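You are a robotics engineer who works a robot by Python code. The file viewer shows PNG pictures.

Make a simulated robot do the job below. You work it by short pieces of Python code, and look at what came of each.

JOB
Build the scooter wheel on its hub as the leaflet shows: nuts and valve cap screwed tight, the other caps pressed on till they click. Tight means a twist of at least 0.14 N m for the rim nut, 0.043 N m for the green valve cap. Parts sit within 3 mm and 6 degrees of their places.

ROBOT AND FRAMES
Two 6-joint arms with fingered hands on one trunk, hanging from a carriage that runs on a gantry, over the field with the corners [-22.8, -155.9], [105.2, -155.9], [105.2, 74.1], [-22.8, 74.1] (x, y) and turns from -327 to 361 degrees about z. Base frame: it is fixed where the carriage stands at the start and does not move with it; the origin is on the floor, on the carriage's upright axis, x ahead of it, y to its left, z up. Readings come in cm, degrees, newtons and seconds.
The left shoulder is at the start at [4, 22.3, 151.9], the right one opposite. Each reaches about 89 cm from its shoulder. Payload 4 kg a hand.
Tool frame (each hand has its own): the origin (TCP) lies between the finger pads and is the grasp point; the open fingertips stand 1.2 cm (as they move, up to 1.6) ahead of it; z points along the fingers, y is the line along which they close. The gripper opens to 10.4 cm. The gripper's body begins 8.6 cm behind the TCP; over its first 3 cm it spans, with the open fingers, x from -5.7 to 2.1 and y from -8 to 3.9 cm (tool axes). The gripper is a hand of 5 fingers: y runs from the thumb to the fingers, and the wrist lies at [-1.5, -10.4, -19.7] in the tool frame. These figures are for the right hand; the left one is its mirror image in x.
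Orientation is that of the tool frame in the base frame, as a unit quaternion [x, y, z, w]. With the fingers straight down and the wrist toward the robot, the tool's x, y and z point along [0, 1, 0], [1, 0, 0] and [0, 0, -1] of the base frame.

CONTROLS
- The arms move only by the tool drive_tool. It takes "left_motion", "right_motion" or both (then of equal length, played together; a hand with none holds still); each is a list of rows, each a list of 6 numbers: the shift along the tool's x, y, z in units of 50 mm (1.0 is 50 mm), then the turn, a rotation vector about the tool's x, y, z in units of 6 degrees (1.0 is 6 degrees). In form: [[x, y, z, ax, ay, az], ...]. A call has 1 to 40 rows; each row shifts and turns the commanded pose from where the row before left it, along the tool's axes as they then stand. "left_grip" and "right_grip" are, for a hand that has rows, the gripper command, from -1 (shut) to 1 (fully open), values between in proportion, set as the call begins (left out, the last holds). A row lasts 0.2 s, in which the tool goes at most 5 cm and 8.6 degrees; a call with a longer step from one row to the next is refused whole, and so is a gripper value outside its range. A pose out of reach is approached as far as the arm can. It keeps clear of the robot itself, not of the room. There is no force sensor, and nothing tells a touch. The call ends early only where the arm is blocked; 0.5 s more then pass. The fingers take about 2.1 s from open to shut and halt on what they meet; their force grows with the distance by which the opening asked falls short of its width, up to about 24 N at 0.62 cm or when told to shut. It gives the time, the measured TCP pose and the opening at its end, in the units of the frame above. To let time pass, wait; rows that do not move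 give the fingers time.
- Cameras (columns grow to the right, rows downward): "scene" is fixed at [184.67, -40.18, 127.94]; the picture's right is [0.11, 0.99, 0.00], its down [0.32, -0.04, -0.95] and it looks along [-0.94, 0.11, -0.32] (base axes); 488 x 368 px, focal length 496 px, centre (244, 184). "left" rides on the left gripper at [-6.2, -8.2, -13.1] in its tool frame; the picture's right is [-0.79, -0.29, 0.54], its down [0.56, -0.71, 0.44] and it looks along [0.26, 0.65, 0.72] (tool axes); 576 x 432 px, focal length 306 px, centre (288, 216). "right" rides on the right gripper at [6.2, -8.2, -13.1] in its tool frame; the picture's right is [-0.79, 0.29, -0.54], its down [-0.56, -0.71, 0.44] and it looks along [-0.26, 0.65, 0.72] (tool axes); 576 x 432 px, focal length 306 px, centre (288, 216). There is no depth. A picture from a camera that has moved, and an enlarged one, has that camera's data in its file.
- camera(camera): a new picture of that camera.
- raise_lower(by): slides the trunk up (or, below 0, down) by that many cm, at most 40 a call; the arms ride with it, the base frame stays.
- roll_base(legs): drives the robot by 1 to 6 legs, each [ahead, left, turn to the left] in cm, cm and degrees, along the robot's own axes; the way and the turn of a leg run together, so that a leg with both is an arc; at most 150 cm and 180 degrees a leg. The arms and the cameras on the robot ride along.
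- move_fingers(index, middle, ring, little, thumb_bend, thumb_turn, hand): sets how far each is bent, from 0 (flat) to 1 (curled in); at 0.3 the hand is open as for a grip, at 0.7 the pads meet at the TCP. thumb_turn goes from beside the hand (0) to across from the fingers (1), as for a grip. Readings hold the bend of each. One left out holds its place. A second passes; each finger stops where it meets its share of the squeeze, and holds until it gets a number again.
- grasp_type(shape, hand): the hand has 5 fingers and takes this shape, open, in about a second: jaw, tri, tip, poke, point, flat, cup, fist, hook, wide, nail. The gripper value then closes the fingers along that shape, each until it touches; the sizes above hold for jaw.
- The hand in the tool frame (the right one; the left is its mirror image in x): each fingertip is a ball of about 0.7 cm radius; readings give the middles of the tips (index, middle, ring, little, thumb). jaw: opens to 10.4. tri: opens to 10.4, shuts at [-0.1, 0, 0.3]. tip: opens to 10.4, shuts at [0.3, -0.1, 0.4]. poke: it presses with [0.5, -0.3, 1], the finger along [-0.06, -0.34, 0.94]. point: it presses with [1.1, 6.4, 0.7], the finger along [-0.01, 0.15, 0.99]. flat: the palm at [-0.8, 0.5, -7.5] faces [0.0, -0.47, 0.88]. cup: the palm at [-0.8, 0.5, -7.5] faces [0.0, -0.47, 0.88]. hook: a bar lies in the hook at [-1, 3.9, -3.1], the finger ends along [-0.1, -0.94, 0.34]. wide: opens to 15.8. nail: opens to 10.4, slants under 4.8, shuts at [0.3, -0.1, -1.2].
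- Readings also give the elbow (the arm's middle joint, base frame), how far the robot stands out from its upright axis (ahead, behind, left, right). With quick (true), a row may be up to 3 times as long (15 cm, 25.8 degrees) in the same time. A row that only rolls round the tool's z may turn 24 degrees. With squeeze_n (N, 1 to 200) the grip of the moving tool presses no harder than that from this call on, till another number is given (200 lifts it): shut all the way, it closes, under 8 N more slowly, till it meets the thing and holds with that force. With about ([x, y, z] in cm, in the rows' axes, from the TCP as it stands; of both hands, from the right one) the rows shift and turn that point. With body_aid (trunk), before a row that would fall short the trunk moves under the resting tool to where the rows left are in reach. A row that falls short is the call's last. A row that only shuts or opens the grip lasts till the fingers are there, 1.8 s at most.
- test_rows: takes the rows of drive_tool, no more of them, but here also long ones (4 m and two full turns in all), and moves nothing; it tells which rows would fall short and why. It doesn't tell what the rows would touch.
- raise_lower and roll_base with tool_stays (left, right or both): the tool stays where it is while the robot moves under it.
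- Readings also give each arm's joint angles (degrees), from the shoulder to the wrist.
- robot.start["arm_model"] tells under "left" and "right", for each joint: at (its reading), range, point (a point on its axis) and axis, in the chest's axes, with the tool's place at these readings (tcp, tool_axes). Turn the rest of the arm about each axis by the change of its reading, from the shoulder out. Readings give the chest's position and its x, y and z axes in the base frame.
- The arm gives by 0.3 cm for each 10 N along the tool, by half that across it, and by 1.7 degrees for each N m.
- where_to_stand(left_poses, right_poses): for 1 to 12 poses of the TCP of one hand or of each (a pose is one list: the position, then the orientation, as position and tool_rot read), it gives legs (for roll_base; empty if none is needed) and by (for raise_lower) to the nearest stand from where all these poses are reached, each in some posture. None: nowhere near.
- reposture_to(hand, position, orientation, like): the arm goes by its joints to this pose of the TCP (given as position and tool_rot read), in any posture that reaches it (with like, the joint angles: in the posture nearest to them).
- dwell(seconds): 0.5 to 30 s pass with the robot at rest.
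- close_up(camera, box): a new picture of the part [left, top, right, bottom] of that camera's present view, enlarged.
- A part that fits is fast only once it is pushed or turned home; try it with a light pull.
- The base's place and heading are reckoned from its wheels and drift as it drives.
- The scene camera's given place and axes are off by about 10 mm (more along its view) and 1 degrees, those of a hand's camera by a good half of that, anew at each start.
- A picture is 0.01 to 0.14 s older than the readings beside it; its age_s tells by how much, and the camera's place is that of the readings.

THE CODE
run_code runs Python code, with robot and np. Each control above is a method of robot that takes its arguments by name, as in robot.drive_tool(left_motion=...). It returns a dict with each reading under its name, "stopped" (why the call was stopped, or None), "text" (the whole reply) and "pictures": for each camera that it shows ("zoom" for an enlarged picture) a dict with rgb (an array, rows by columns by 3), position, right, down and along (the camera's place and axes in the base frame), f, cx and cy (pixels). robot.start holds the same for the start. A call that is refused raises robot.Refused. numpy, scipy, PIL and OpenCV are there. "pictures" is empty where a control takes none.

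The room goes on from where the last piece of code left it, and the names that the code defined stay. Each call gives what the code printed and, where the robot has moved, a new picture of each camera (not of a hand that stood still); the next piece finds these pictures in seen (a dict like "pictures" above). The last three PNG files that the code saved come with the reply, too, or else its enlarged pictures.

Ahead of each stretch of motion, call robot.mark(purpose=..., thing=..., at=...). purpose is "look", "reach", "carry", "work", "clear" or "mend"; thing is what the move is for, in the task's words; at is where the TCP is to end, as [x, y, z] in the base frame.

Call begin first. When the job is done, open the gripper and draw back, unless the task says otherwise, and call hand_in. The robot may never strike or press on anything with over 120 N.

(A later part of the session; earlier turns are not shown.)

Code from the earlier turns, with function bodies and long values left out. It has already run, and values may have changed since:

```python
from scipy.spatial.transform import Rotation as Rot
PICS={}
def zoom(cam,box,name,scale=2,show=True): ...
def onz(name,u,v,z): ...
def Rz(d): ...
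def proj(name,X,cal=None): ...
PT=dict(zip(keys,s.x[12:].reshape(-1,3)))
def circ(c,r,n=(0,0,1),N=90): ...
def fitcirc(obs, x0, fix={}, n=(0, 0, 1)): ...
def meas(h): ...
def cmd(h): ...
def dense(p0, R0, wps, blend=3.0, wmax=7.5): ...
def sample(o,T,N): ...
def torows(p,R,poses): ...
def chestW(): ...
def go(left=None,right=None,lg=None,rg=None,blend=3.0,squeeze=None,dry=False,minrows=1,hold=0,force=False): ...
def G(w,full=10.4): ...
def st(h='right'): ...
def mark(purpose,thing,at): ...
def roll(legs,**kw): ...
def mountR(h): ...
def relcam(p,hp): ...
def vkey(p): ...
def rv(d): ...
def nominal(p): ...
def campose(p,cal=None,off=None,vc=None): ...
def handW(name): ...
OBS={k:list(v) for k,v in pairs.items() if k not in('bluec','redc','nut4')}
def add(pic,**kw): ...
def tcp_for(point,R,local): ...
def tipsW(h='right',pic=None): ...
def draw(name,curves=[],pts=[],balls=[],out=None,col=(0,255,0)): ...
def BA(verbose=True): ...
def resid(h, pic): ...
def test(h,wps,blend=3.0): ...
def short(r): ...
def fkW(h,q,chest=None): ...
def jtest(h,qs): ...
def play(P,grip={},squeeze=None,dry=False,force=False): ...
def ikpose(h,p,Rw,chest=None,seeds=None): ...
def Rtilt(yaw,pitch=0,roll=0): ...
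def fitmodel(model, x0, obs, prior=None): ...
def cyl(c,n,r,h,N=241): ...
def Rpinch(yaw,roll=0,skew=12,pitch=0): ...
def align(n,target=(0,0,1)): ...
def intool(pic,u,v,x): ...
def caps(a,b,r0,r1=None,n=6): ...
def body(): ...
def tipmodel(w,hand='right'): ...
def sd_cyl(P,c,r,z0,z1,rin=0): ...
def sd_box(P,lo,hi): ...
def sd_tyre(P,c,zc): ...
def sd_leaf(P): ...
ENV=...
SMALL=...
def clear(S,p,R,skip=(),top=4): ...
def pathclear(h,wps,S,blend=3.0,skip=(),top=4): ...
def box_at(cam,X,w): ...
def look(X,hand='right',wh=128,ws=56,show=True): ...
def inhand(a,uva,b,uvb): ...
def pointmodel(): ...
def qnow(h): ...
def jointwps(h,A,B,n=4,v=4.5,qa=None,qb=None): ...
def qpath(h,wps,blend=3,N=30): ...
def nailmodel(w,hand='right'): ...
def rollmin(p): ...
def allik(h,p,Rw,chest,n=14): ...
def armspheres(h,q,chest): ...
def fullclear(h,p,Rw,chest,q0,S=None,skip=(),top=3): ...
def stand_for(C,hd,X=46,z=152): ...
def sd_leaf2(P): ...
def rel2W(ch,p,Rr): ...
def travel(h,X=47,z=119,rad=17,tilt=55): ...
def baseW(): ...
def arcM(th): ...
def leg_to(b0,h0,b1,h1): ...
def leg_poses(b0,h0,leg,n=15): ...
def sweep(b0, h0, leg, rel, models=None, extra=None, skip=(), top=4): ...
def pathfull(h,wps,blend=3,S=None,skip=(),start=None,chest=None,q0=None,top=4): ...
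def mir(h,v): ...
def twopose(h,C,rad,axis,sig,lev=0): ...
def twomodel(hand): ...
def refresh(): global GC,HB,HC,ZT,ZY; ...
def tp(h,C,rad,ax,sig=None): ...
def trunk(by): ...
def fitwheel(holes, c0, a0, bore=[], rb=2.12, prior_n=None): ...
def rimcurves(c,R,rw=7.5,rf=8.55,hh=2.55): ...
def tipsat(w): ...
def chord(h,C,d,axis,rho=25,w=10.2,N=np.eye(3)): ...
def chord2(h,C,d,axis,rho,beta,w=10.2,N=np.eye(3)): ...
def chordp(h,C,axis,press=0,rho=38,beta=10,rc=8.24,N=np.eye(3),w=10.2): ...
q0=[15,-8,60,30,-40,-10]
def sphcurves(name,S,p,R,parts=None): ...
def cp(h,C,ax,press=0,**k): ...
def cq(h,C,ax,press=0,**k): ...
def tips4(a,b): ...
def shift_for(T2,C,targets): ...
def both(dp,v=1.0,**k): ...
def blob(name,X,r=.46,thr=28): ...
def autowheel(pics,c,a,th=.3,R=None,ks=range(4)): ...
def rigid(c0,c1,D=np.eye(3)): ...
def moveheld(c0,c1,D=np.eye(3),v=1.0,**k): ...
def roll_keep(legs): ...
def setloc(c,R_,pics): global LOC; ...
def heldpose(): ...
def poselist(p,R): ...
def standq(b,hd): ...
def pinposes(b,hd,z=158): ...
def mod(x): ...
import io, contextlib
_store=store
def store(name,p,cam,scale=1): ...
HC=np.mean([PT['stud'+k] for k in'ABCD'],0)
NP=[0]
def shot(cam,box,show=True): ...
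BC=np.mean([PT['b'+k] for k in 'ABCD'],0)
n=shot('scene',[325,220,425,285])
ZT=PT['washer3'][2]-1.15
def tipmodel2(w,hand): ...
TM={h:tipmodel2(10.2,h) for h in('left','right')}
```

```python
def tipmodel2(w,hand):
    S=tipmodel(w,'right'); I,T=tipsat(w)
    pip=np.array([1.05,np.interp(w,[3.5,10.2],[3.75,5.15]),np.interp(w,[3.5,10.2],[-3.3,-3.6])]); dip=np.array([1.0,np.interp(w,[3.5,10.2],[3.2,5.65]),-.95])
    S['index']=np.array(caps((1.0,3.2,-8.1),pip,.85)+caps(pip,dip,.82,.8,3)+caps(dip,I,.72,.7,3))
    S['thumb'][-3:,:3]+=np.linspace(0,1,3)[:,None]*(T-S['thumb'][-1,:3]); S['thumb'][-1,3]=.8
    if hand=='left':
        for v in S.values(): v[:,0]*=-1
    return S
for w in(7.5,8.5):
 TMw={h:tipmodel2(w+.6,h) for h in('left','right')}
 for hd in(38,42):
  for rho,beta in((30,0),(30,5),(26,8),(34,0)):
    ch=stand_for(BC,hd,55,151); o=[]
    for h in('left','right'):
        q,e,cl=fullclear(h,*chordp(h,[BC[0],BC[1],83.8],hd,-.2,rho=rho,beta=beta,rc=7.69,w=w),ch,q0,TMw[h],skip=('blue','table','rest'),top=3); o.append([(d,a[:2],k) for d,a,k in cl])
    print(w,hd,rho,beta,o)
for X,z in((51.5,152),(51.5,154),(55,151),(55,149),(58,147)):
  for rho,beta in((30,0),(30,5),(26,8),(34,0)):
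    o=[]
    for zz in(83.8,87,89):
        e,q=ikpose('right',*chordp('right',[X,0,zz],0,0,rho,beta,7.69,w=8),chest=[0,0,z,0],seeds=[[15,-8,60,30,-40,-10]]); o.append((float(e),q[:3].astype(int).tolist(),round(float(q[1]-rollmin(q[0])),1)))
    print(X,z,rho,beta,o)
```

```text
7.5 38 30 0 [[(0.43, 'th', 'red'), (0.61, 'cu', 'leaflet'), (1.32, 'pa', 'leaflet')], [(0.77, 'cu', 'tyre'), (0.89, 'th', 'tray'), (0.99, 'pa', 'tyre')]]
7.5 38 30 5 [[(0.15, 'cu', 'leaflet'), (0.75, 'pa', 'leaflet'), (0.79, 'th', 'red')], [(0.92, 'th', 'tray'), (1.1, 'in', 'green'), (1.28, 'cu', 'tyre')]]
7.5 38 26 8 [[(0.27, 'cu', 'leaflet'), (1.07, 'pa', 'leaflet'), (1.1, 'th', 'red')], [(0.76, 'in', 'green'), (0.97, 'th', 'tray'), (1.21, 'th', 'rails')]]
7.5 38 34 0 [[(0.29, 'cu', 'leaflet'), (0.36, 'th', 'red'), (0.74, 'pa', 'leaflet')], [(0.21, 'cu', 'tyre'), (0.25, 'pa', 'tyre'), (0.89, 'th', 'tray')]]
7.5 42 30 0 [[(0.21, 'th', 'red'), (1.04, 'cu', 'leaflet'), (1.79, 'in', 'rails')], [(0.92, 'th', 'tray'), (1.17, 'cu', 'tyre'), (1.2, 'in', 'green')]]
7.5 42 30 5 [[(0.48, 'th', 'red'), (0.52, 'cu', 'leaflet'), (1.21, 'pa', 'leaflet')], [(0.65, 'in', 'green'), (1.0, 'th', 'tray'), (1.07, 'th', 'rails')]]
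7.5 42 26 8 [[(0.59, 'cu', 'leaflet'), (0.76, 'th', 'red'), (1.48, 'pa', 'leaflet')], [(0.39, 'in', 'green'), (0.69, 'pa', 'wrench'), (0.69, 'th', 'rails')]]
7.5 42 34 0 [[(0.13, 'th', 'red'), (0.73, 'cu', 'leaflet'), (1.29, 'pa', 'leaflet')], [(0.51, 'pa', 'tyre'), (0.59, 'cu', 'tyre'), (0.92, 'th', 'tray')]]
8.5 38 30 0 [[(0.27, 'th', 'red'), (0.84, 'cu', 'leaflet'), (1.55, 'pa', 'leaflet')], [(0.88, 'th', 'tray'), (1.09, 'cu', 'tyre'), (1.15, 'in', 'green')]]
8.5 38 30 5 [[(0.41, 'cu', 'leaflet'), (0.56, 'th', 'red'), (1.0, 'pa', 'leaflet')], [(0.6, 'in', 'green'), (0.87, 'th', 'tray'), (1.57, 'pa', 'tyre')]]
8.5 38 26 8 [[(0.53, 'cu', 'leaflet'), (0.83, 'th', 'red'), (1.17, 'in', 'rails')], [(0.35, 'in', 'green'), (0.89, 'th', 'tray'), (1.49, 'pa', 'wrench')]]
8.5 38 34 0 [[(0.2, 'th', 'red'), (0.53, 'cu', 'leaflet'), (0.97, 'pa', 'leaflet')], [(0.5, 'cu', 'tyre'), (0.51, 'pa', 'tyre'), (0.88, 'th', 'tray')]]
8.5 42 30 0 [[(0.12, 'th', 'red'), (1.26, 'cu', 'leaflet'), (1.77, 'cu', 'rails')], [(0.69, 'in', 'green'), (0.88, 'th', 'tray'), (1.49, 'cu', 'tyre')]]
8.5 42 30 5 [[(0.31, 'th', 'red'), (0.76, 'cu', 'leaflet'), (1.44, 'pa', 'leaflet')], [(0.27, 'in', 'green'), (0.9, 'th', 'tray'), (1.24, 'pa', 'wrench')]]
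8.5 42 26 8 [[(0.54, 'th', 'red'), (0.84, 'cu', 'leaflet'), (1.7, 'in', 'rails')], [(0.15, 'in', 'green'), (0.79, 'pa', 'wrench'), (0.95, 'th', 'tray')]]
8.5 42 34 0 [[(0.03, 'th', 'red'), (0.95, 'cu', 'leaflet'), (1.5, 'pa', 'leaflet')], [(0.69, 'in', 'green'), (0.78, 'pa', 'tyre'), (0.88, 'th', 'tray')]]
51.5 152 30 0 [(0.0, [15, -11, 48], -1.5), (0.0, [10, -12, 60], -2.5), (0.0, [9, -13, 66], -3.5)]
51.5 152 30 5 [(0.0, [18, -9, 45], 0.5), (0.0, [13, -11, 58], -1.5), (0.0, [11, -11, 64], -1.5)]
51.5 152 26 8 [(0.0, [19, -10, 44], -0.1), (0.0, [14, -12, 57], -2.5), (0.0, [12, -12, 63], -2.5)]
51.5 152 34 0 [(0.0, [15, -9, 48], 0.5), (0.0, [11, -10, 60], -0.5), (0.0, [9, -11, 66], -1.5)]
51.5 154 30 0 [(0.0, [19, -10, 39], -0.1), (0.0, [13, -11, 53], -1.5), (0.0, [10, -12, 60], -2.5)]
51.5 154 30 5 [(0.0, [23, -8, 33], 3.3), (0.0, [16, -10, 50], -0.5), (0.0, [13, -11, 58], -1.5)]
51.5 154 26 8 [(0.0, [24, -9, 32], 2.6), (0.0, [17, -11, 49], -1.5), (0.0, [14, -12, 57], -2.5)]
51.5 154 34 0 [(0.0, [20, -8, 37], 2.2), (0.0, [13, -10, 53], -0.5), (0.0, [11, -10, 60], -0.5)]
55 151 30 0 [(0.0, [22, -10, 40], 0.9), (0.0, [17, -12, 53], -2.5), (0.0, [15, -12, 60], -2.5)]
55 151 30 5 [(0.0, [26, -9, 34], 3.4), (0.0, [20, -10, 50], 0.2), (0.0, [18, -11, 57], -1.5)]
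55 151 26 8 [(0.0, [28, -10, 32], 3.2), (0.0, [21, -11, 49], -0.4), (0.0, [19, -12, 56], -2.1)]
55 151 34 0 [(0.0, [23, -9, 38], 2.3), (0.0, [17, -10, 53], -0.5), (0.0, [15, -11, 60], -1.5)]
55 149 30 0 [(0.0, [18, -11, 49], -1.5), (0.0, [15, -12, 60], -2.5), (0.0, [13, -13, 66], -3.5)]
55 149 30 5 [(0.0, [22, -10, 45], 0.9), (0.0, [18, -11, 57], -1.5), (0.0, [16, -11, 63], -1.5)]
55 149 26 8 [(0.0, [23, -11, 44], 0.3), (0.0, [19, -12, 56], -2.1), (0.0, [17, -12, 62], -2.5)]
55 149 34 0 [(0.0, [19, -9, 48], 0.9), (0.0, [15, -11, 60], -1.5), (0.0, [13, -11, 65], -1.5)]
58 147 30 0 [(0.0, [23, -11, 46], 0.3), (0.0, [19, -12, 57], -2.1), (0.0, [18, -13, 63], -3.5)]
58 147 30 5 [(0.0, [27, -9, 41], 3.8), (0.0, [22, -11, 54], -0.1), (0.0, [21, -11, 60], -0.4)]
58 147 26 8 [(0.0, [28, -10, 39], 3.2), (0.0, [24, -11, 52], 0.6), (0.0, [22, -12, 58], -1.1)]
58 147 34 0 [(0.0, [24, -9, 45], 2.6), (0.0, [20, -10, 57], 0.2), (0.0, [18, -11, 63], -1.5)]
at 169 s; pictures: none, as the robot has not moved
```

```python
def chord3(h,Pi,Pt,rho,w):
    I,T=tipsat(w); I=mir(h,I);T=mir(h,T); a=(I-T)/np.linalg.norm(I-T); f=np.array([0,0,1.]); f-=a*(f@a); f/=np.linalg.norm(f)
    fw=(Pi-Pt)/np.linalg.norm(Pi-Pt); out=np.cross([0,0,1],fw)*(1 if h=='left' else -1); out/=np.linalg.norm(out); dn=np.cross(out,fw); dn*=-np.sign(dn[2])
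    fW=dn*np.cos(np.radians(rho))-out*np.sin(np.radians(rho))
    R=np.c_[fw,fW,np.cross(fw,fW)]@np.c_[a,f,np.cross(a,f)].T
    return (Pi+Pt)/2-R@((I+T)/2),R
def ringpose(h,C,psi,ri,rt,zi,zt,rho,w):
    I,T=tipsat(w); L=np.sqrt(np.linalg.norm(I-T)**2-(zi-zt)**2); half=np.degrees(np.arccos((ri**2+rt**2-L**2)/(2*ri*rt)))/2; s=1 if h=='right' else -1
    P=lambda az,r,z:np.r_[np.array(C[:2])+r*Rz(az)[:2,0],z]
    return chord3(h,P(psi+s*half,ri,zi),P(psi-s*half,rt,zt),rho,w)
WB=7.5; HB_=42
def bluepose(h,C,ax,gap=0,dz=0):
    zi,zt=((-.45,-.22) if h=='right' else (-.25,-.45))
    return ringpose(h,C,ax+(88 if h=='left' else -88),7.62+gap,7.72+gap,C[2]+zi+dz,C[2]+zt+dz,31,WB)
TMb={h:tipmodel2(WB,h) for h in('left','right')}
cN,CN=chestW()
for X,z in((55,152),(54,152.5),(55,151.5)):
  ch=stand_for(BC,HB_,X,z); print(ch[0])
  for h in('left','right'):
    for gap in(.35,-.35):
        p,R=bluepose(h,BC,HB_,gap); q,e,cl=fullclear(h,p,R,ch,q0,TMb[h],skip=('blue',),top=6); print(h,gap,q.round(),round(e,2),round(q[1]-rollmin(q[0]),1),[(d,a[:2],k) for d,a,k in cl])
  for off in([0,0,0],[0,1.2,0],[1,0,0],[-1,0,0],[0,0,1.5]):
    Pp={}
    for h in('left','right'):
        p,R=bluepose(h,BC,HB_,-.35); Pp[h]=(cN+CN@(ch[1].T@(p-ch[0])+off),CN@ch[1].T@R)
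    o={h:sample(*dense(*cmd(h),[(*Pp[h],4)]),8) for h in Pp}
    t=robot.test_rows(**{h+'_motion':torows(*cmd(h),o[h]) for h in o}); print(off,short(t))
```

```text
[ 56.9  -42.65 152.  ]
left 0.35 [ 27.  -8.  30.  42. -22. -19.] 0.0 5.0 [(0.2, 'th', 'red'), (0.22, 'in', 'rest'), (0.56, 'cu', 'leaflet'), (0.76, 'th', 'table'), (1.06, 'in', 'table'), (1.29, 'pa', 'leaflet')]
left -0.35 [ 27.  -9.  30.  41. -21. -18.] 0.0 4.3 [(0.06, 'in', 'rest'), (0.63, 'th', 'red'), (0.76, 'th', 'table'), (1.06, 'in', 'table'), (1.14, 'cu', 'leaflet'), (1.25, 'th', 'rest')]
right 0.35 [ 29.  -8.  28.  38. -23. -15.] 0.0 5.5 [(0.13, 'th', 'rest'), (0.86, 'in', 'table'), (0.91, 'th', 'tray'), (0.99, 'th', 'table'), (1.02, 'pa', 'tyre'), (1.1, 'cu', 'tyre')]
right -0.35 [ 29.  -9.  27.  38. -22. -14.] 0.0 4.9 [(-0.01, 'th', 'rest'), (0.86, 'in', 'table'), (0.99, 'th', 'table'), (1.19, 'in', 'green'), (1.45, 'th', 'tray'), (1.47, 'th', 'rails')]
[0, 0, 0] []
[0, 1.2, 0] []
[1, 0, 0] ['row 8 (row 8: the arm is stretched; short by 0.3 cm and 0.0 degrees; the last pose is in reach with the trunk moved by -10.0 cm; with body_aid the robot looks for a place from which the rows are in reach)']
[-1, 0, 0] []
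[0, 0, 1.5] []
[ 57.64 -41.98 152.5 ]
left 0.35 [ 25.  -8.  33.  41. -22. -18.] 0.0 3.9 [(0.2, 'th', 'red'), (0.22, 'in', 'rest'), (0.56, 'cu', 'leaflet'), (0.76, 'th', 'table'), (1.06, 'in', 'table'), (1.29, 'pa', 'leaflet')]
left -0.35 [ 25.  -9.  32.  40. -22. -18.] 0.0 3.2 [(0.06, 'in', 'rest'), (0.63, 'th', 'red'), (0.76, 'th', 'table'), (1.06, 'in', 'table'), (1.14, 'cu', 'leaflet'), (1.25, 'th', 'rest')]
right 0.35 [ 26.  -8.  31.  37. -24. -14.] 0.0 4.3 [(0.13, 'th', 'rest'), (0.86, 'in', 'table'), (0.91, 'th', 'tray'), (0.99, 'th', 'table'), (1.02, 'pa', 'tyre'), (1.1, 'cu', 'tyre')]
right -0.35 [ 27.  -9.  30.  36. -23. -13.] 0.0 3.7 [(-0.01, 'th', 'rest'), (0.86, 'in', 'table'), (0.99, 'th', 'table'), (1.19, 'in', 'green'), (1.45, 'th', 'tray'), (1.47, 'th', 'rails')]
[0, 0, 0] []
[0, 1.2, 0] []
[1, 0, 0] []
[-1, 0, 0] []
[0, 0, 1.5] []
[ 56.9  -42.65 151.5 ]
left 0.35 [ 25.  -8.  35.  38. -24. -15.] 0.0 3.8 [(0.2, 'th', 'red'), (0.22, 'in', 'rest'), (0.56, 'cu', 'leaflet'), (0.76, 'th', 'table'), (1.06, 'in', 'table'), (1.29, 'pa', 'leaflet')]
left -0.35 [ 25.  -9.  34.  37. -23. -15.] 0.0 3.1 [(0.06, 'in', 'rest'), (0.63, 'th', 'red'), (0.76, 'th', 'table'), (1.06, 'in', 'table'), (1.14, 'cu', 'leaflet'), (1.25, 'th', 'rest')]
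right 0.35 [ 27.  -8.  32.  34. -25. -11.] 0.0 4.3 [(0.13, 'th', 'rest'), (0.86, 'in', 'table'), (0.91, 'th', 'tray'), (0.99, 'th', 'table'), (1.02, 'pa', 'tyre'), (1.1, 'cu', 'tyre')]
right -0.35 [ 27.  -9.  31.  33. -24. -10.] 0.0 3.6 [(-0.01, 'th', 'rest'), (0.86, 'in', 'table'), (0.99, 'th', 'table'), (1.19, 'in', 'green'), (1.45, 'th', 'tray'), (1.47, 'th', 'rails')]
[0, 0, 0] []
[0, 1.2, 0] []
[1, 0, 0] []
[-1, 0, 0] []
[0, 0, 1.5] []
at 169 s; pictures: scene
```

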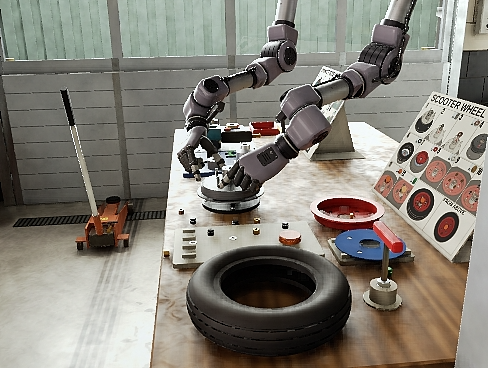

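```python
b0,h0=baseW(); ch=stand_for(BC,HB_,54,162.7); leg=leg_to(b0,h0,ch[0],HB_); print(leg)
cN,CN=chestW(); rel={h:(CN.T@(meas(h)[0]-cN),CN.T@meas(h)[1],qnow(h)) for h in('left','right')}
sw=sweep(np.r_[b0[:2],162.7],h0,leg,rel,TM,top=4); print(sw)
print([b[:2].round().tolist() for b,hd in leg_poses(b0,h0,leg)[::3]])
assert sw[0][0]>3
mark('clear','grey rim half',cmd('right')[0]+[0,0,14.6])
trunk(14.6)
mark('reach','blue disc',bluepose('right',BC,HB_,.35)[0])
roll([leg]); print(baseW())
for h in('left','right'): st(h)
```

```text
[30.62, -56.37, 95.74]
[(9.43, 'right', 'curl', 'wrench'), (10.96, 'right', 'index', 'wrench'), (11.11, 'left', 'curl', 'leaflet'), (11.16, 'right', 'thumb', 'post')]
[[36.0, 11.0], [32.0, -3.0], [34.0, -16.0], [40.0, -29.0], [49.0, -38.0]]
trunk [35.61, 10.07, 162.51] [-79.8, 0.2]
base [57.78, -43.26, 43.3] chest [57.47, -43.0, 162.55]
(array([ 57.64, -42.94, 162.55]), np.float64(43.032199574675175))
left t 175.6 pos [ 92.08  -2.75 103.82] err [0. 0. 0.] roterr [0. 0. 0.] w 9.74 bend [0.33, 0.93, 0.95, 0.96, 0.33, 0.98] 
  tips [[-0.97, 5.27, 0.51], [0.98, -0.39, -4.7], [2.61, -0.73, -5.55], [4.16, -1.03, -6.15], [0.01, -5.67, 0.26]] q [12.6, -8.3, 0.0, 69.6, 34.9, -50.4, -10.2]
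right t 175.6 pos [100.65 -11.54 103.53] err [0. 0. 0.] roterr [0. 0. 0.] w 9.68 bend [0.33, 0.93, 0.95, 0.96, 0.32, 0.98] 
  tips [[1.1, 5.42, 0.41], [-1.06, -0.37, -4.77], [-2.62, -0.79, -5.59], [-4.12, -1.01, -6.22], [-0.02, -5.59, 0.26]] q [13.3, -6.9, 0.0, 68.7, 37.5, -50.8, -11.8]
at 176 s; pictures: scene, right, left
```

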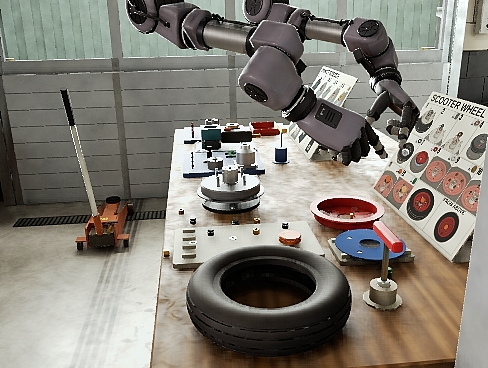

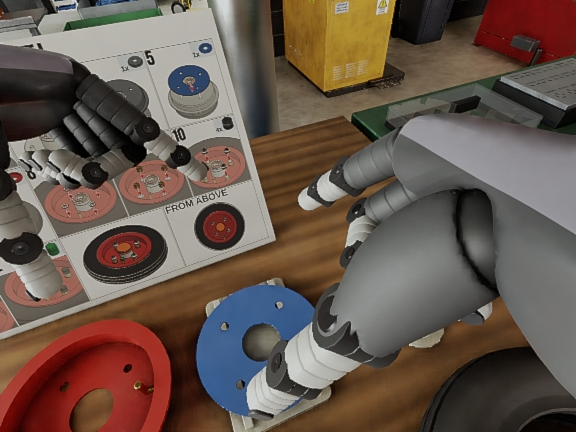

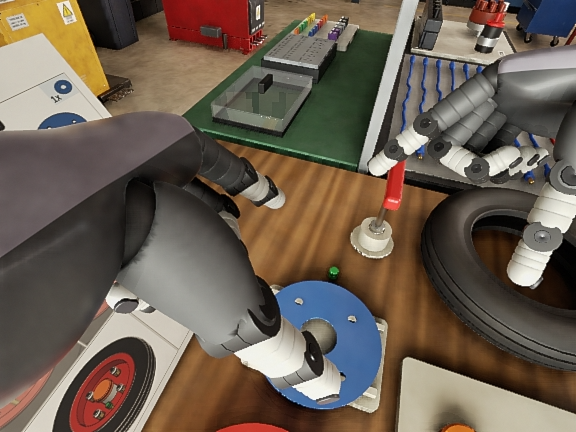

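```python
na=shot('right',[0,0,290,330]); 
W={h:[(*bluepose(h,BC,HB_,.35,dz=10.5),3.5)] for h in('left','right')}
for h in W: pathfull(h,W[h],S=TMb[h])
go(left=W['left'],right=W['right'],lg=G(WB),rg=G(WB))
trunk(-7.4)
for h in('left','right'): st(h)
nr=shot('right',[100,170,380,400]); nl=shot('left',[220,160,500,390]); ns=shot('scene',[300,180,450,290],False); print(nr,nl,ns)
```

```text
left rows 5 ikerr 0 qmin [ 12.  -9.  30.  34. -50. -21.] qmax [ 27.  -8.  70.  43. -22. -10.] [(5.62, 'curl', 'leaflet'), (6.35, 'palm', 'leaflet'), (8.65, 'thumb', 'red'), (10.73, 'index', 'leaflet')]
right rows 5 ikerr 0 qmin [ 13.  -8.  32.  33. -51. -12.] qmax [ 26.  -7.  68.  38. -24.  -9.] [(1.89, 'curl', 'wrench'), (3.37, 'index', 'wrench'), (5.2, 'palm', 'wrench')]
trunk [57.6, -42.98, 155.0] [-72.4, 7.6]
left t 178.5 pos [93.51 -0.18 86.79] err [0.4  0.11 0.03] roterr [-0.08 -0.1  -0.12] w 7.4 bend [0.42, 0.93, 0.95, 0.96, 0.42, 0.99] 
  tips [[-0.99, 4.42, 0.35], [0.98, -0.39, -4.7], [2.64, -0.71, -5.58], [4.22, -1.0, -6.16], [0.01, -4.48, 0.29]] q [28.7, -7.8, 0.0, 27.7, 45.0, -22.1, -22.7]
right t 178.5 pos [102.99 -10.91  86.91] err [0.17 0.16 0.14] roterr [0.14 0.14 0.21] w 7.38 bend [0.42, 0.93, 0.95, 0.96, 0.42, 0.99] 
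  tips [[0.84, 4.31, 0.47], [-1.06, -0.37, -4.77], [-2.62, -0.79, -5.59], [-4.22, -1.06, -6.11], [0.04, -4.51, 0.26]] q [26.1, -8.1, 0.0, 32.6, 34.9, -24.4, -10.8]
Rx4 Lx5 Sx6
at 178 s; pictures: scene, right, left, Rx3.png, Rx4.png, Lx5.png
```

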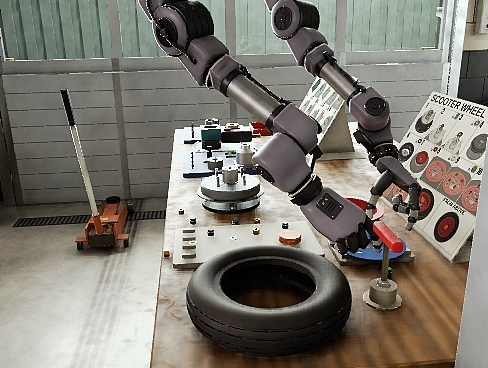

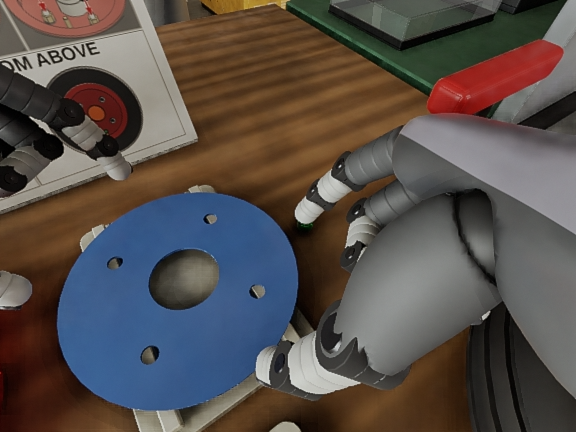

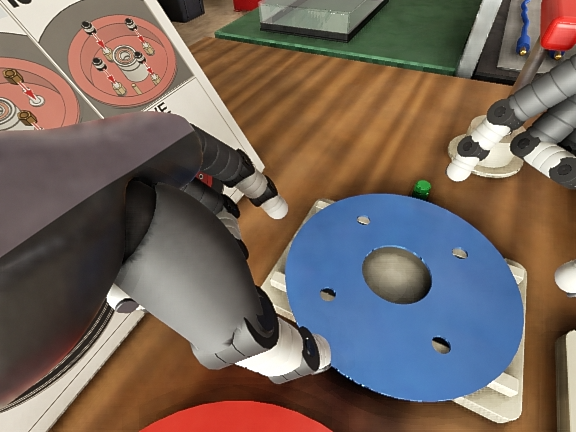

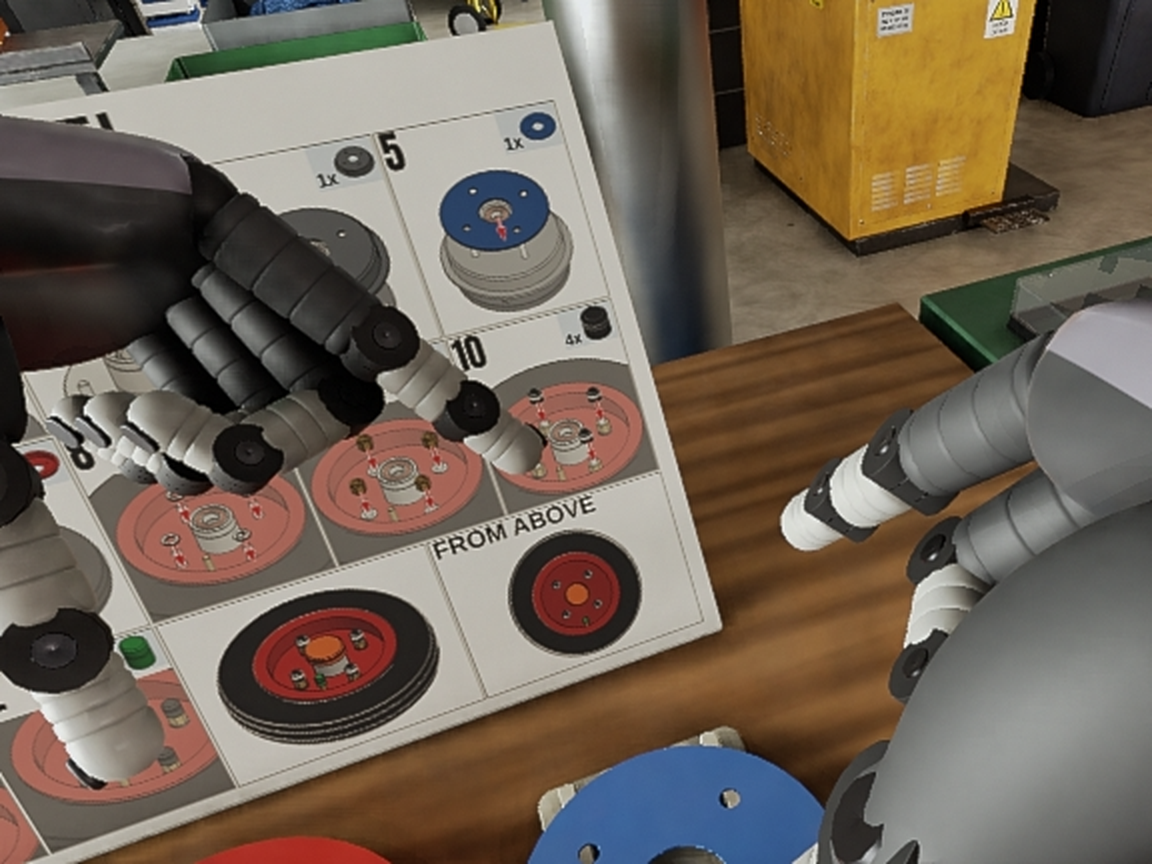

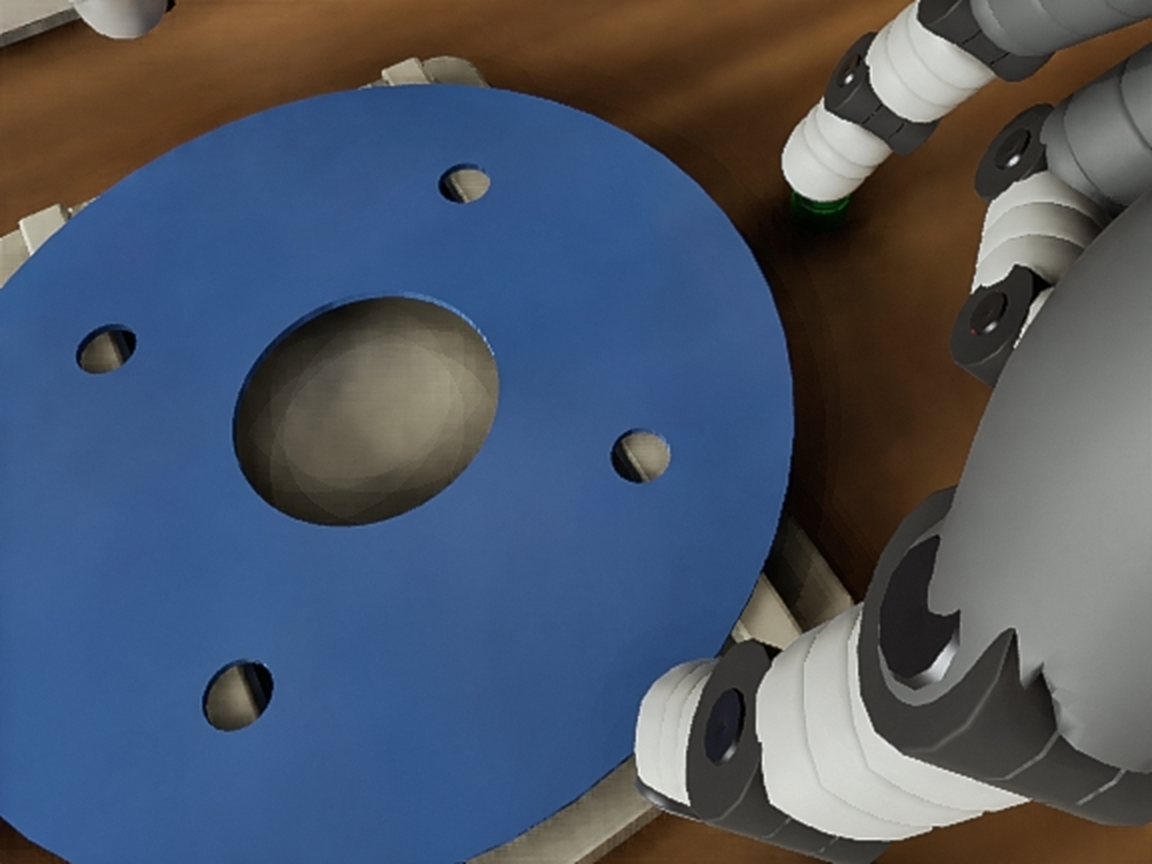

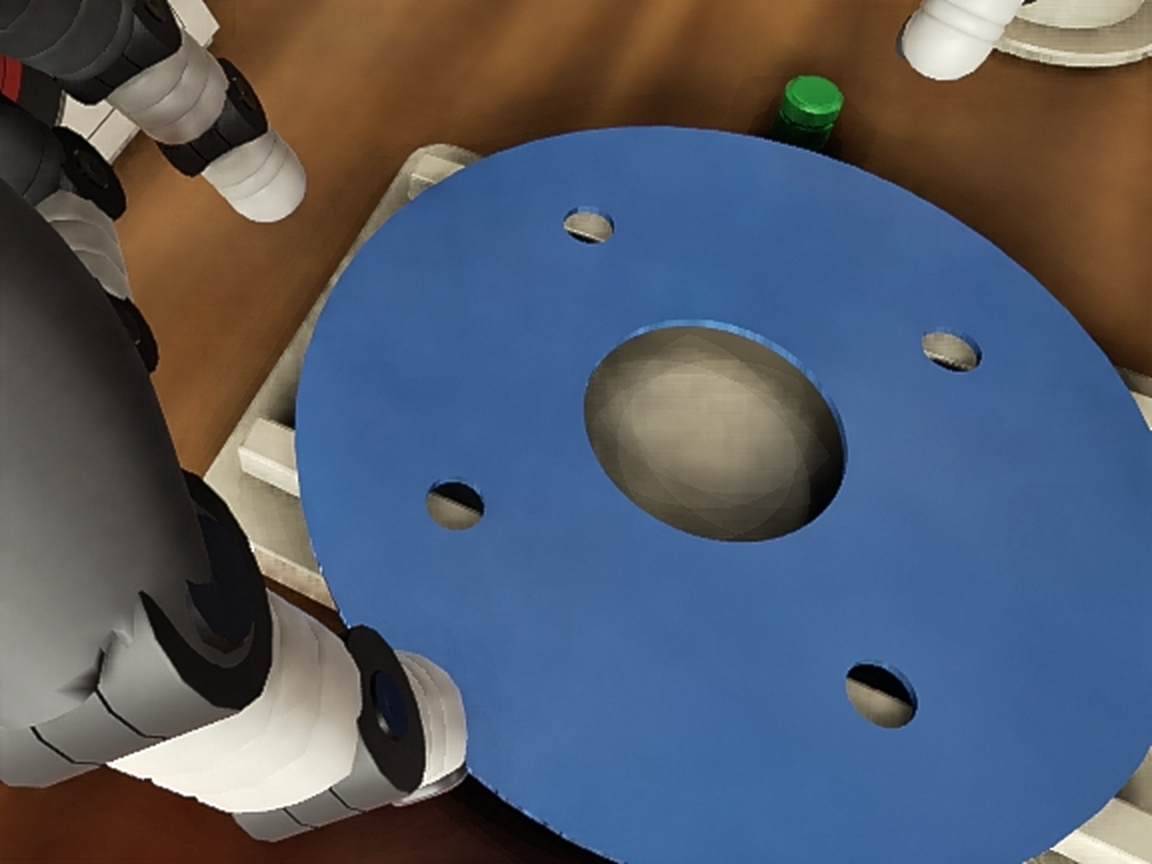

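```python
add('Rx4',bA=(465,183),bB=(106,349),bC=(238,695),bD=(641,456)); add('Lx5',bA=(589,225),bB=(455,504),bC=(881,694),bD=(951,350),green=(812,94))
BA(); BC=np.mean([PT['b'+k] for k in 'ABCD'],0); BA_=np.mean([np.degrees(np.arctan2(*(PT['b'+k]-BC)[1::-1]))%90 for k in 'ABCD']); print(BC,BA_,PT['green'])
x,rms=fitcirc([('Rx4',[(420,84),(600,119),(740,235),(793,410),(770,555),(560,810),(200,140),(50,235)]),('Lx5',[(650,126),(450,173),(330,300),(295,430),(320,570),(900,184),(1100,345)])],[*BC,6.95]); print(x,rms)
RES={h:resid(h,n) for h,n in(('right','Rx4'),('left','Lx5'))}; print(RES)
T=tips4('Rx4','Lx5'); print(T-BC,np.linalg.norm(T[:,:2]-BC[:2],axis=1))
draw('Rx4',[circ(BC,6.95,N=181)],balls=T); draw('Lx5',[circ(BC,6.95,N=181)],balls=T)
for h,n in(('right','Rx4'),('left','Lx5')):
    p,R=handW(n); print(h,clear(TMb[h],p-[0,0,3.1],R,top=7),np.degrees(Rot.from_matrix(R@cmd(h)[1].T).as_rotvec()))
```

```text
tip b2 [-0.05, -2.72, 0.27] [ 0.12 -0.1 ]
rms 0.5650765490080863
scene [ 0.02  0.33 -0.67 -0.22 -0.48  0.88] +- [0.29 0.12 0.21 0.05 0.11 0.06]
right [-0.69  0.2   0.3  -0.01 -0.05  0.04] +- [0.03 0.03 0.04 0.06 0.06 0.06]
left [ 0.07  0.52 -0.23  0.32  0.5   0.12] +- [0.06 0.05 0.06 0.09 0.09 0.1 ]
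stand 8 [ 0.16  0.24  0.   -0.14] +- [0.17 0.12 0.02 0.18]
stand 9 [ 0.02  0.13  0.   -0.02] +- [0.19 0.2  0.02 0.23]
('left', 168.2) [ 0.01 -0.03  0.05 -0.06  0.02  0.04]
('right', 168.2) [-0.01  0.03 -0.04  0.    0.05 -0.01]
('left', 178.5) [-0.02 -0.04 -0.   -0.03 -0.01 -0.05]
('right', 178.5) [ 0.02  0.04  0.02  0.05 -0.02  0.01]
[97.79 -5.82 83.98] 45.0131901590654 [107.29  -5.57  83.35]
[97.77 -5.85 84.03  7.01] 1.79
{'right': array([0.2 , 0.1 , 0.09]), 'left': array([0.24, 0.06, 0.02])}
[[ 7.91 -1.66  2.61]
 [ 1.55 -7.82  2.98]
 [-0.68  8.03  2.91]
 [-7.58  2.32  2.63]] [8.08 7.97 8.06 7.92]
right [(0.15, 'thumb', 'rest'), (0.26, 'thumb', 'blue'), (0.4, 'index', 'blue'), (0.94, 'thumb', 'rails'), (0.95, 'index', 'table'), (1.07, 'thumb', 'tray'), (1.08, 'thumb', 'table')] [0.11 0.1  0.17]
left [(0.23, 'thumb', 'blue'), (0.27, 'index', 'rest'), (0.35, 'index', 'blue'), (0.37, 'thumb', 'red'), (0.5, 'curl', 'leaflet'), (0.78, 'thumb', 'table'), (1.07, 'index', 'table')] [-0.08 -0.03 -0.16]
at 178 s; pictures: Rx4.png, Lx5.png
```

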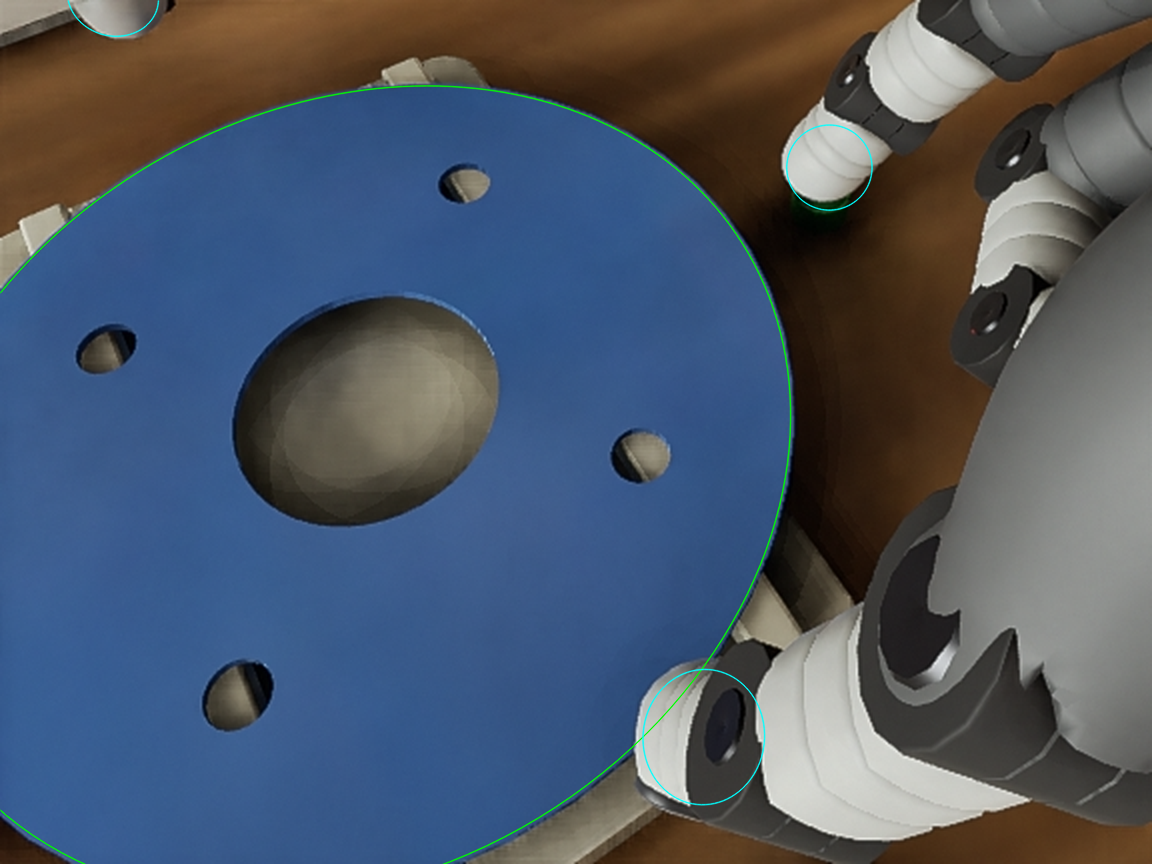

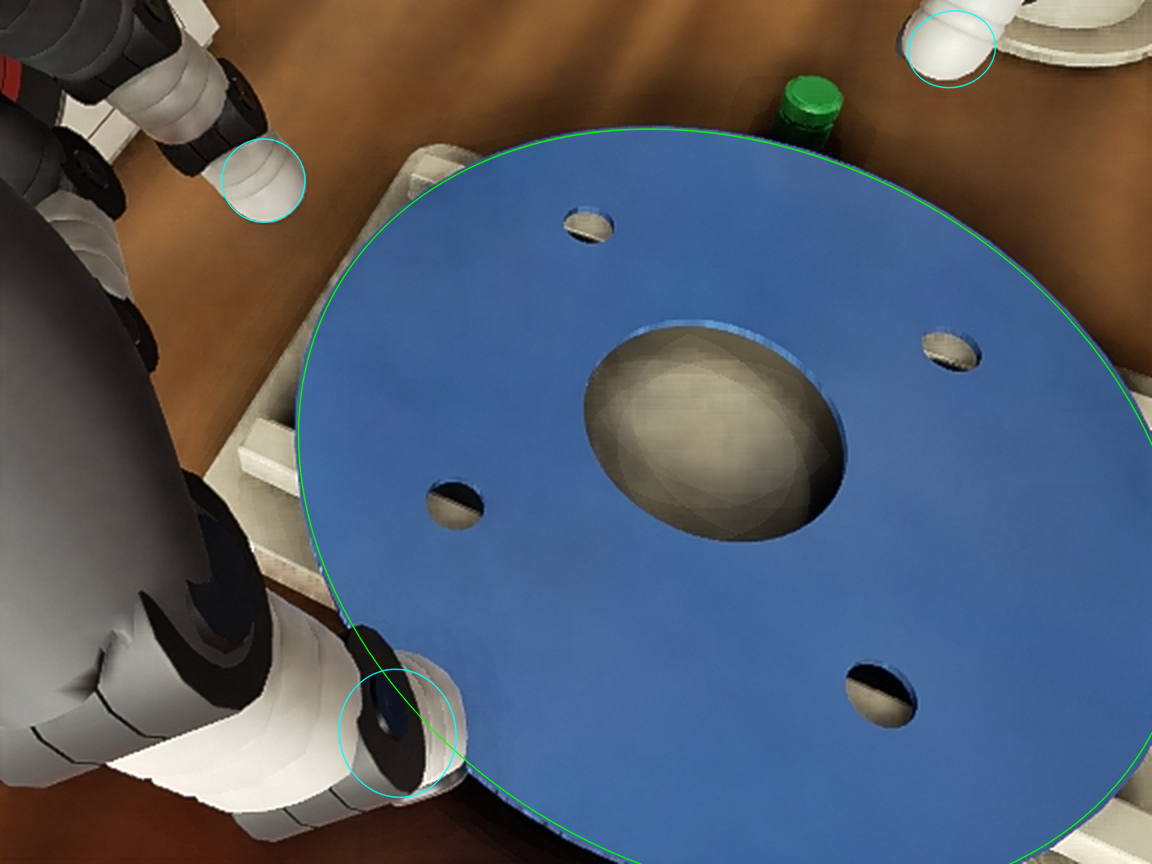

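```python
dR=shift_for(T[:2],BC,[8.02,8.1]); dL=shift_for(T[2:],BC,[8.02,8.08]); dR[2]=-.03; print(dR,dL)
go(left=[(cmd('left')[0]+dL,cmd('left')[1],.5)],right=[(cmd('right')[0]+dR,cmd('right')[1],.5)],minrows=2)
trunk(-3.17)
for h in('left','right'): st(h)
nr=shot('right',[0,130,340,400],False); nl=shot('left',[240,130,576,400],False); print(nr,nl)
T=tips4(nr,nl); print(T-BC,np.linalg.norm(T[:,:2]-BC[:2],axis=1))
for n in(nr,nl): draw(n,[circ(BC,7,N=181),circ(BC,2.12)],balls=T,pts=[PT['b'+k] for k in 'ABCD'])
```

```text
[-0.09 -0.15 -0.03] [-0.18 -0.06  0.  ]
trunk [57.53, -43.13, 152.01] [-69.2, 10.8]
left t 180.4 pos [93.04 -0.3  83.55] err [ 0.19  0.03 -0.04] roterr [-0.08 -0.1  -0.12] w 7.41 bend [0.41, 0.93, 0.95, 0.96, 0.42, 0.99] 
  tips [[-0.99, 4.42, 0.35], [0.98, -0.39, -4.7], [2.64, -0.71, -5.58], [4.22, -1.0, -6.16], [0.01, -4.48, 0.29]] q [27.9, -7.7, 0.0, 28.8, 44.7, -22.3, -22.4]
right t 180.4 pos [102.85 -11.13  83.63] err [0.19 0.06 0.06] roterr [0.08 0.01 0.25] w 7.38 bend [0.42, 0.93, 0.95, 0.96, 0.42, 0.99] 
  tips [[0.84, 4.31, 0.47], [-1.06, -0.37, -4.77], [-2.62, -0.79, -5.59], [-4.22, -1.06, -6.11], [0.04, -4.51, 0.26]] q [26.3, -8.0, 0.0, 31.9, 35.6, -24.1, -11.5]
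Rx7 Lx8
[[ 7.81 -1.82 -0.65]
 [ 1.45 -7.98 -0.28]
 [-1.08  7.95 -0.29]
 [-7.97  2.23 -0.58]] [8.02 8.11 8.02 8.27]
at 180 s; pictures: scene, right, left, Rx7.png, Lx8.png
```

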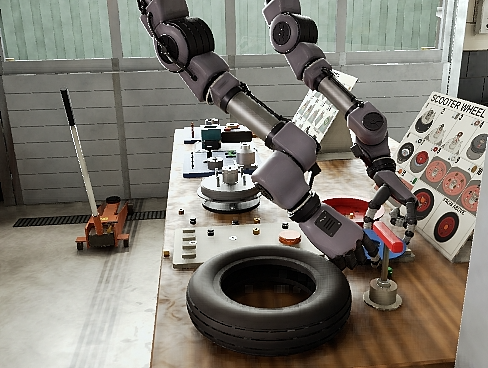

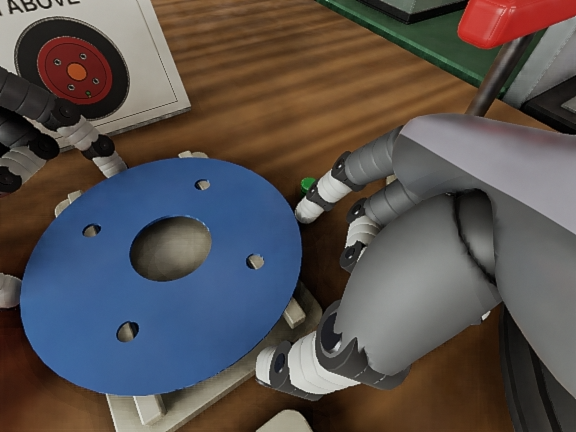

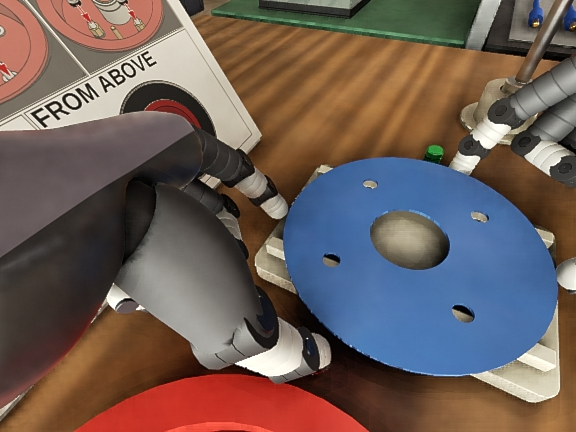

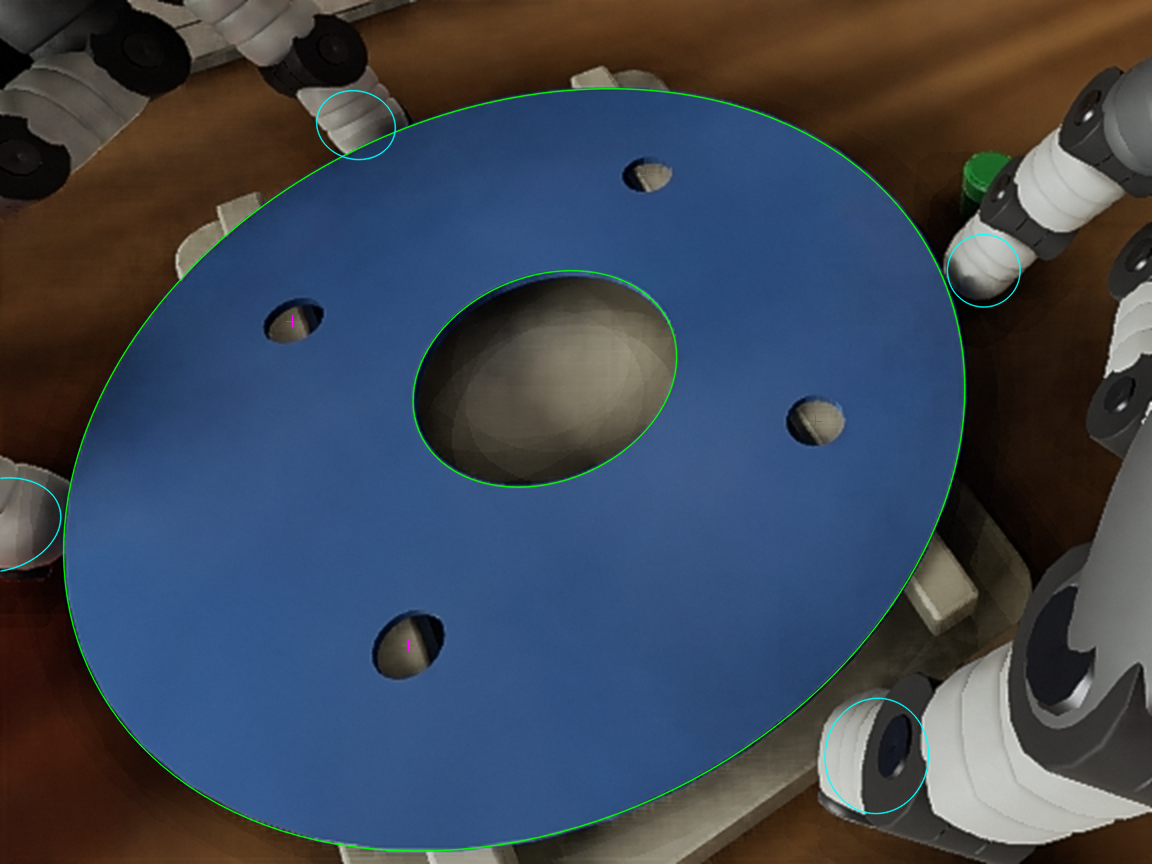

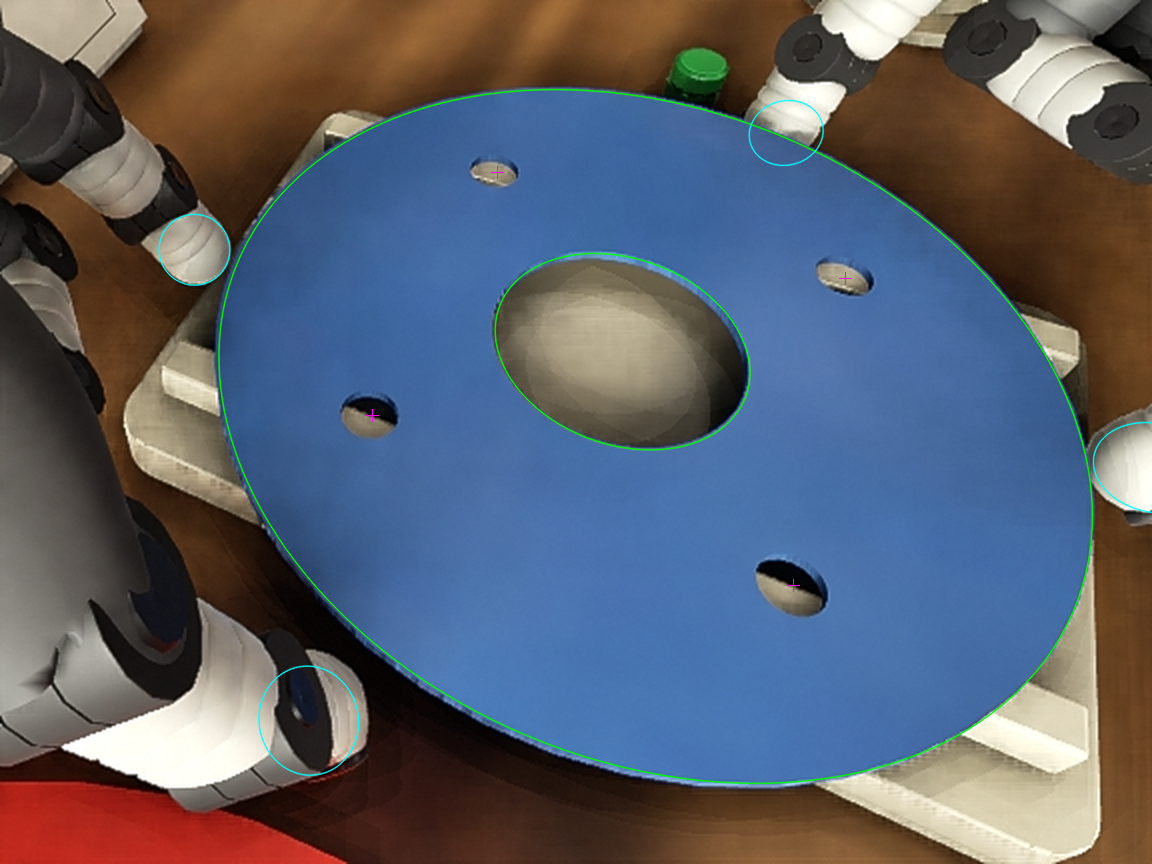

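```python
dR=shift_for(T[:2],BC,[7.33,7.55]); dL=shift_for(T[2:],BC,[7.44,7.46]); dR[2]=.07; dL[2]=.03; print(dR,dL)
go(left=[(cmd('left')[0]+dL,cmd('left')[1],.25)],right=[(cmd('right')[0]+dR,cmd('right')[1],.25)],minrows=4,hold=2)
for h in('left','right'): st(h)
mark('carry','blue disc',np.r_[HC[:2],88.9]+Rz(-90)@(meas('right')[0]-BC))
trunk(3)
for h in('left','right'): st(h)
nr=shot('right',[0,130,340,400],False); nl=shot('left',[240,130,576,400],False); print(nr,nl)
c,R_,a=autowheel((nr,nl),BC+[0,0,3],45,th=.2)
T=tips4(nr,nl); print((T-c)@R_,np.linalg.norm(T[:,:2]-c[:2],axis=1))
for n in(nr,nl): draw(n,[circ(c,7,R_[:,2],N=181),circ(c,2.12,R_[:,2])],balls=T)
```

```text
[-0.6   0.46  0.07] [ 0.71 -0.49  0.03]
left t 181.7 pos [93.67 -0.72 83.55] err [ 0.11  0.1  -0.07] roterr [ 0.02 -0.14 -0.1 ] w 7.35 bend [0.42, 0.93, 0.95, 0.96, 0.42, 0.99] 
  tips [[-0.99, 4.42, 0.35], [0.98, -0.39, -4.7], [2.64, -0.71, -5.58], [4.22, -1.0, -6.16], [0.09, -4.61, 0.31]] q [29.7, -8.2, 0.0, 25.6, 46.4, -20.8, -24.3]
right t 181.7 pos [102.19 -10.62  83.71] err [0.13 0.1  0.07] roterr [0.11 0.15 0.11] w 7.46 bend [0.41, 0.93, 0.95, 0.96, 0.42, 0.99] 
  tips [[1.04, 4.31, 0.44], [-1.06, -0.37, -4.77], [-2.62, -0.79, -5.59], [-4.22, -1.06, -6.11], [0.04, -4.51, 0.26]] q [25.7, -8.8, 0.0, 32.7, 33.6, -23.9, -9.8]
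trunk [57.53, -43.02, 154.87] [-72.2, 7.8]
left t 182.8 pos [93.75 -0.69 86.55] err [ 0.19  0.13 -0.07] roterr [-0.06 -0.11 -0.23] w 5.96 bend [0.5, 0.94, 0.96, 0.98, 0.44, 1.0] 
  tips [[-0.83, 3.29, 0.43], [0.95, -0.35, -4.94], [2.62, -0.69, -5.72], [4.16, -0.96, -6.35], [0.12, -3.82, 0.28]] q [28.7, -8.4, 0.0, 27.5, 44.0, -21.6, -22.0]
right t 182.8 pos [102.11 -10.62  86.61] err [ 0.05  0.1  -0.03] roterr [0.11 0.15 0.11] w 7.63 bend [0.42, 0.93, 0.95, 0.96, 0.39, 0.99] 
  tips [[0.89, 4.35, 0.38], [-1.06, -0.37, -4.77], [-2.62, -0.79, -5.59], [-4.22, -1.06, -6.11], [0.05, -4.63, 0.48]] q [24.9, -9.0, 0.0, 34.3, 32.4, -24.5, -8.8]
Rx9 Lx10
wheel [98.1  -5.74 87.32  4.9  -4.14 42.92] +- [0.01 0.01 0.02 0.31 0.3  0.14] rms 1.29
[[ 3.81 -5.81 -1.28]
 [-5.14 -5.84 -0.16]
 [ 3.34  5.89 -1.38]
 [-3.79  6.49 -0.81]] [7.01 7.73 6.85 7.47]
at 183 s; pictures: scene, right, left, Rx9.png, Lx10.png
```

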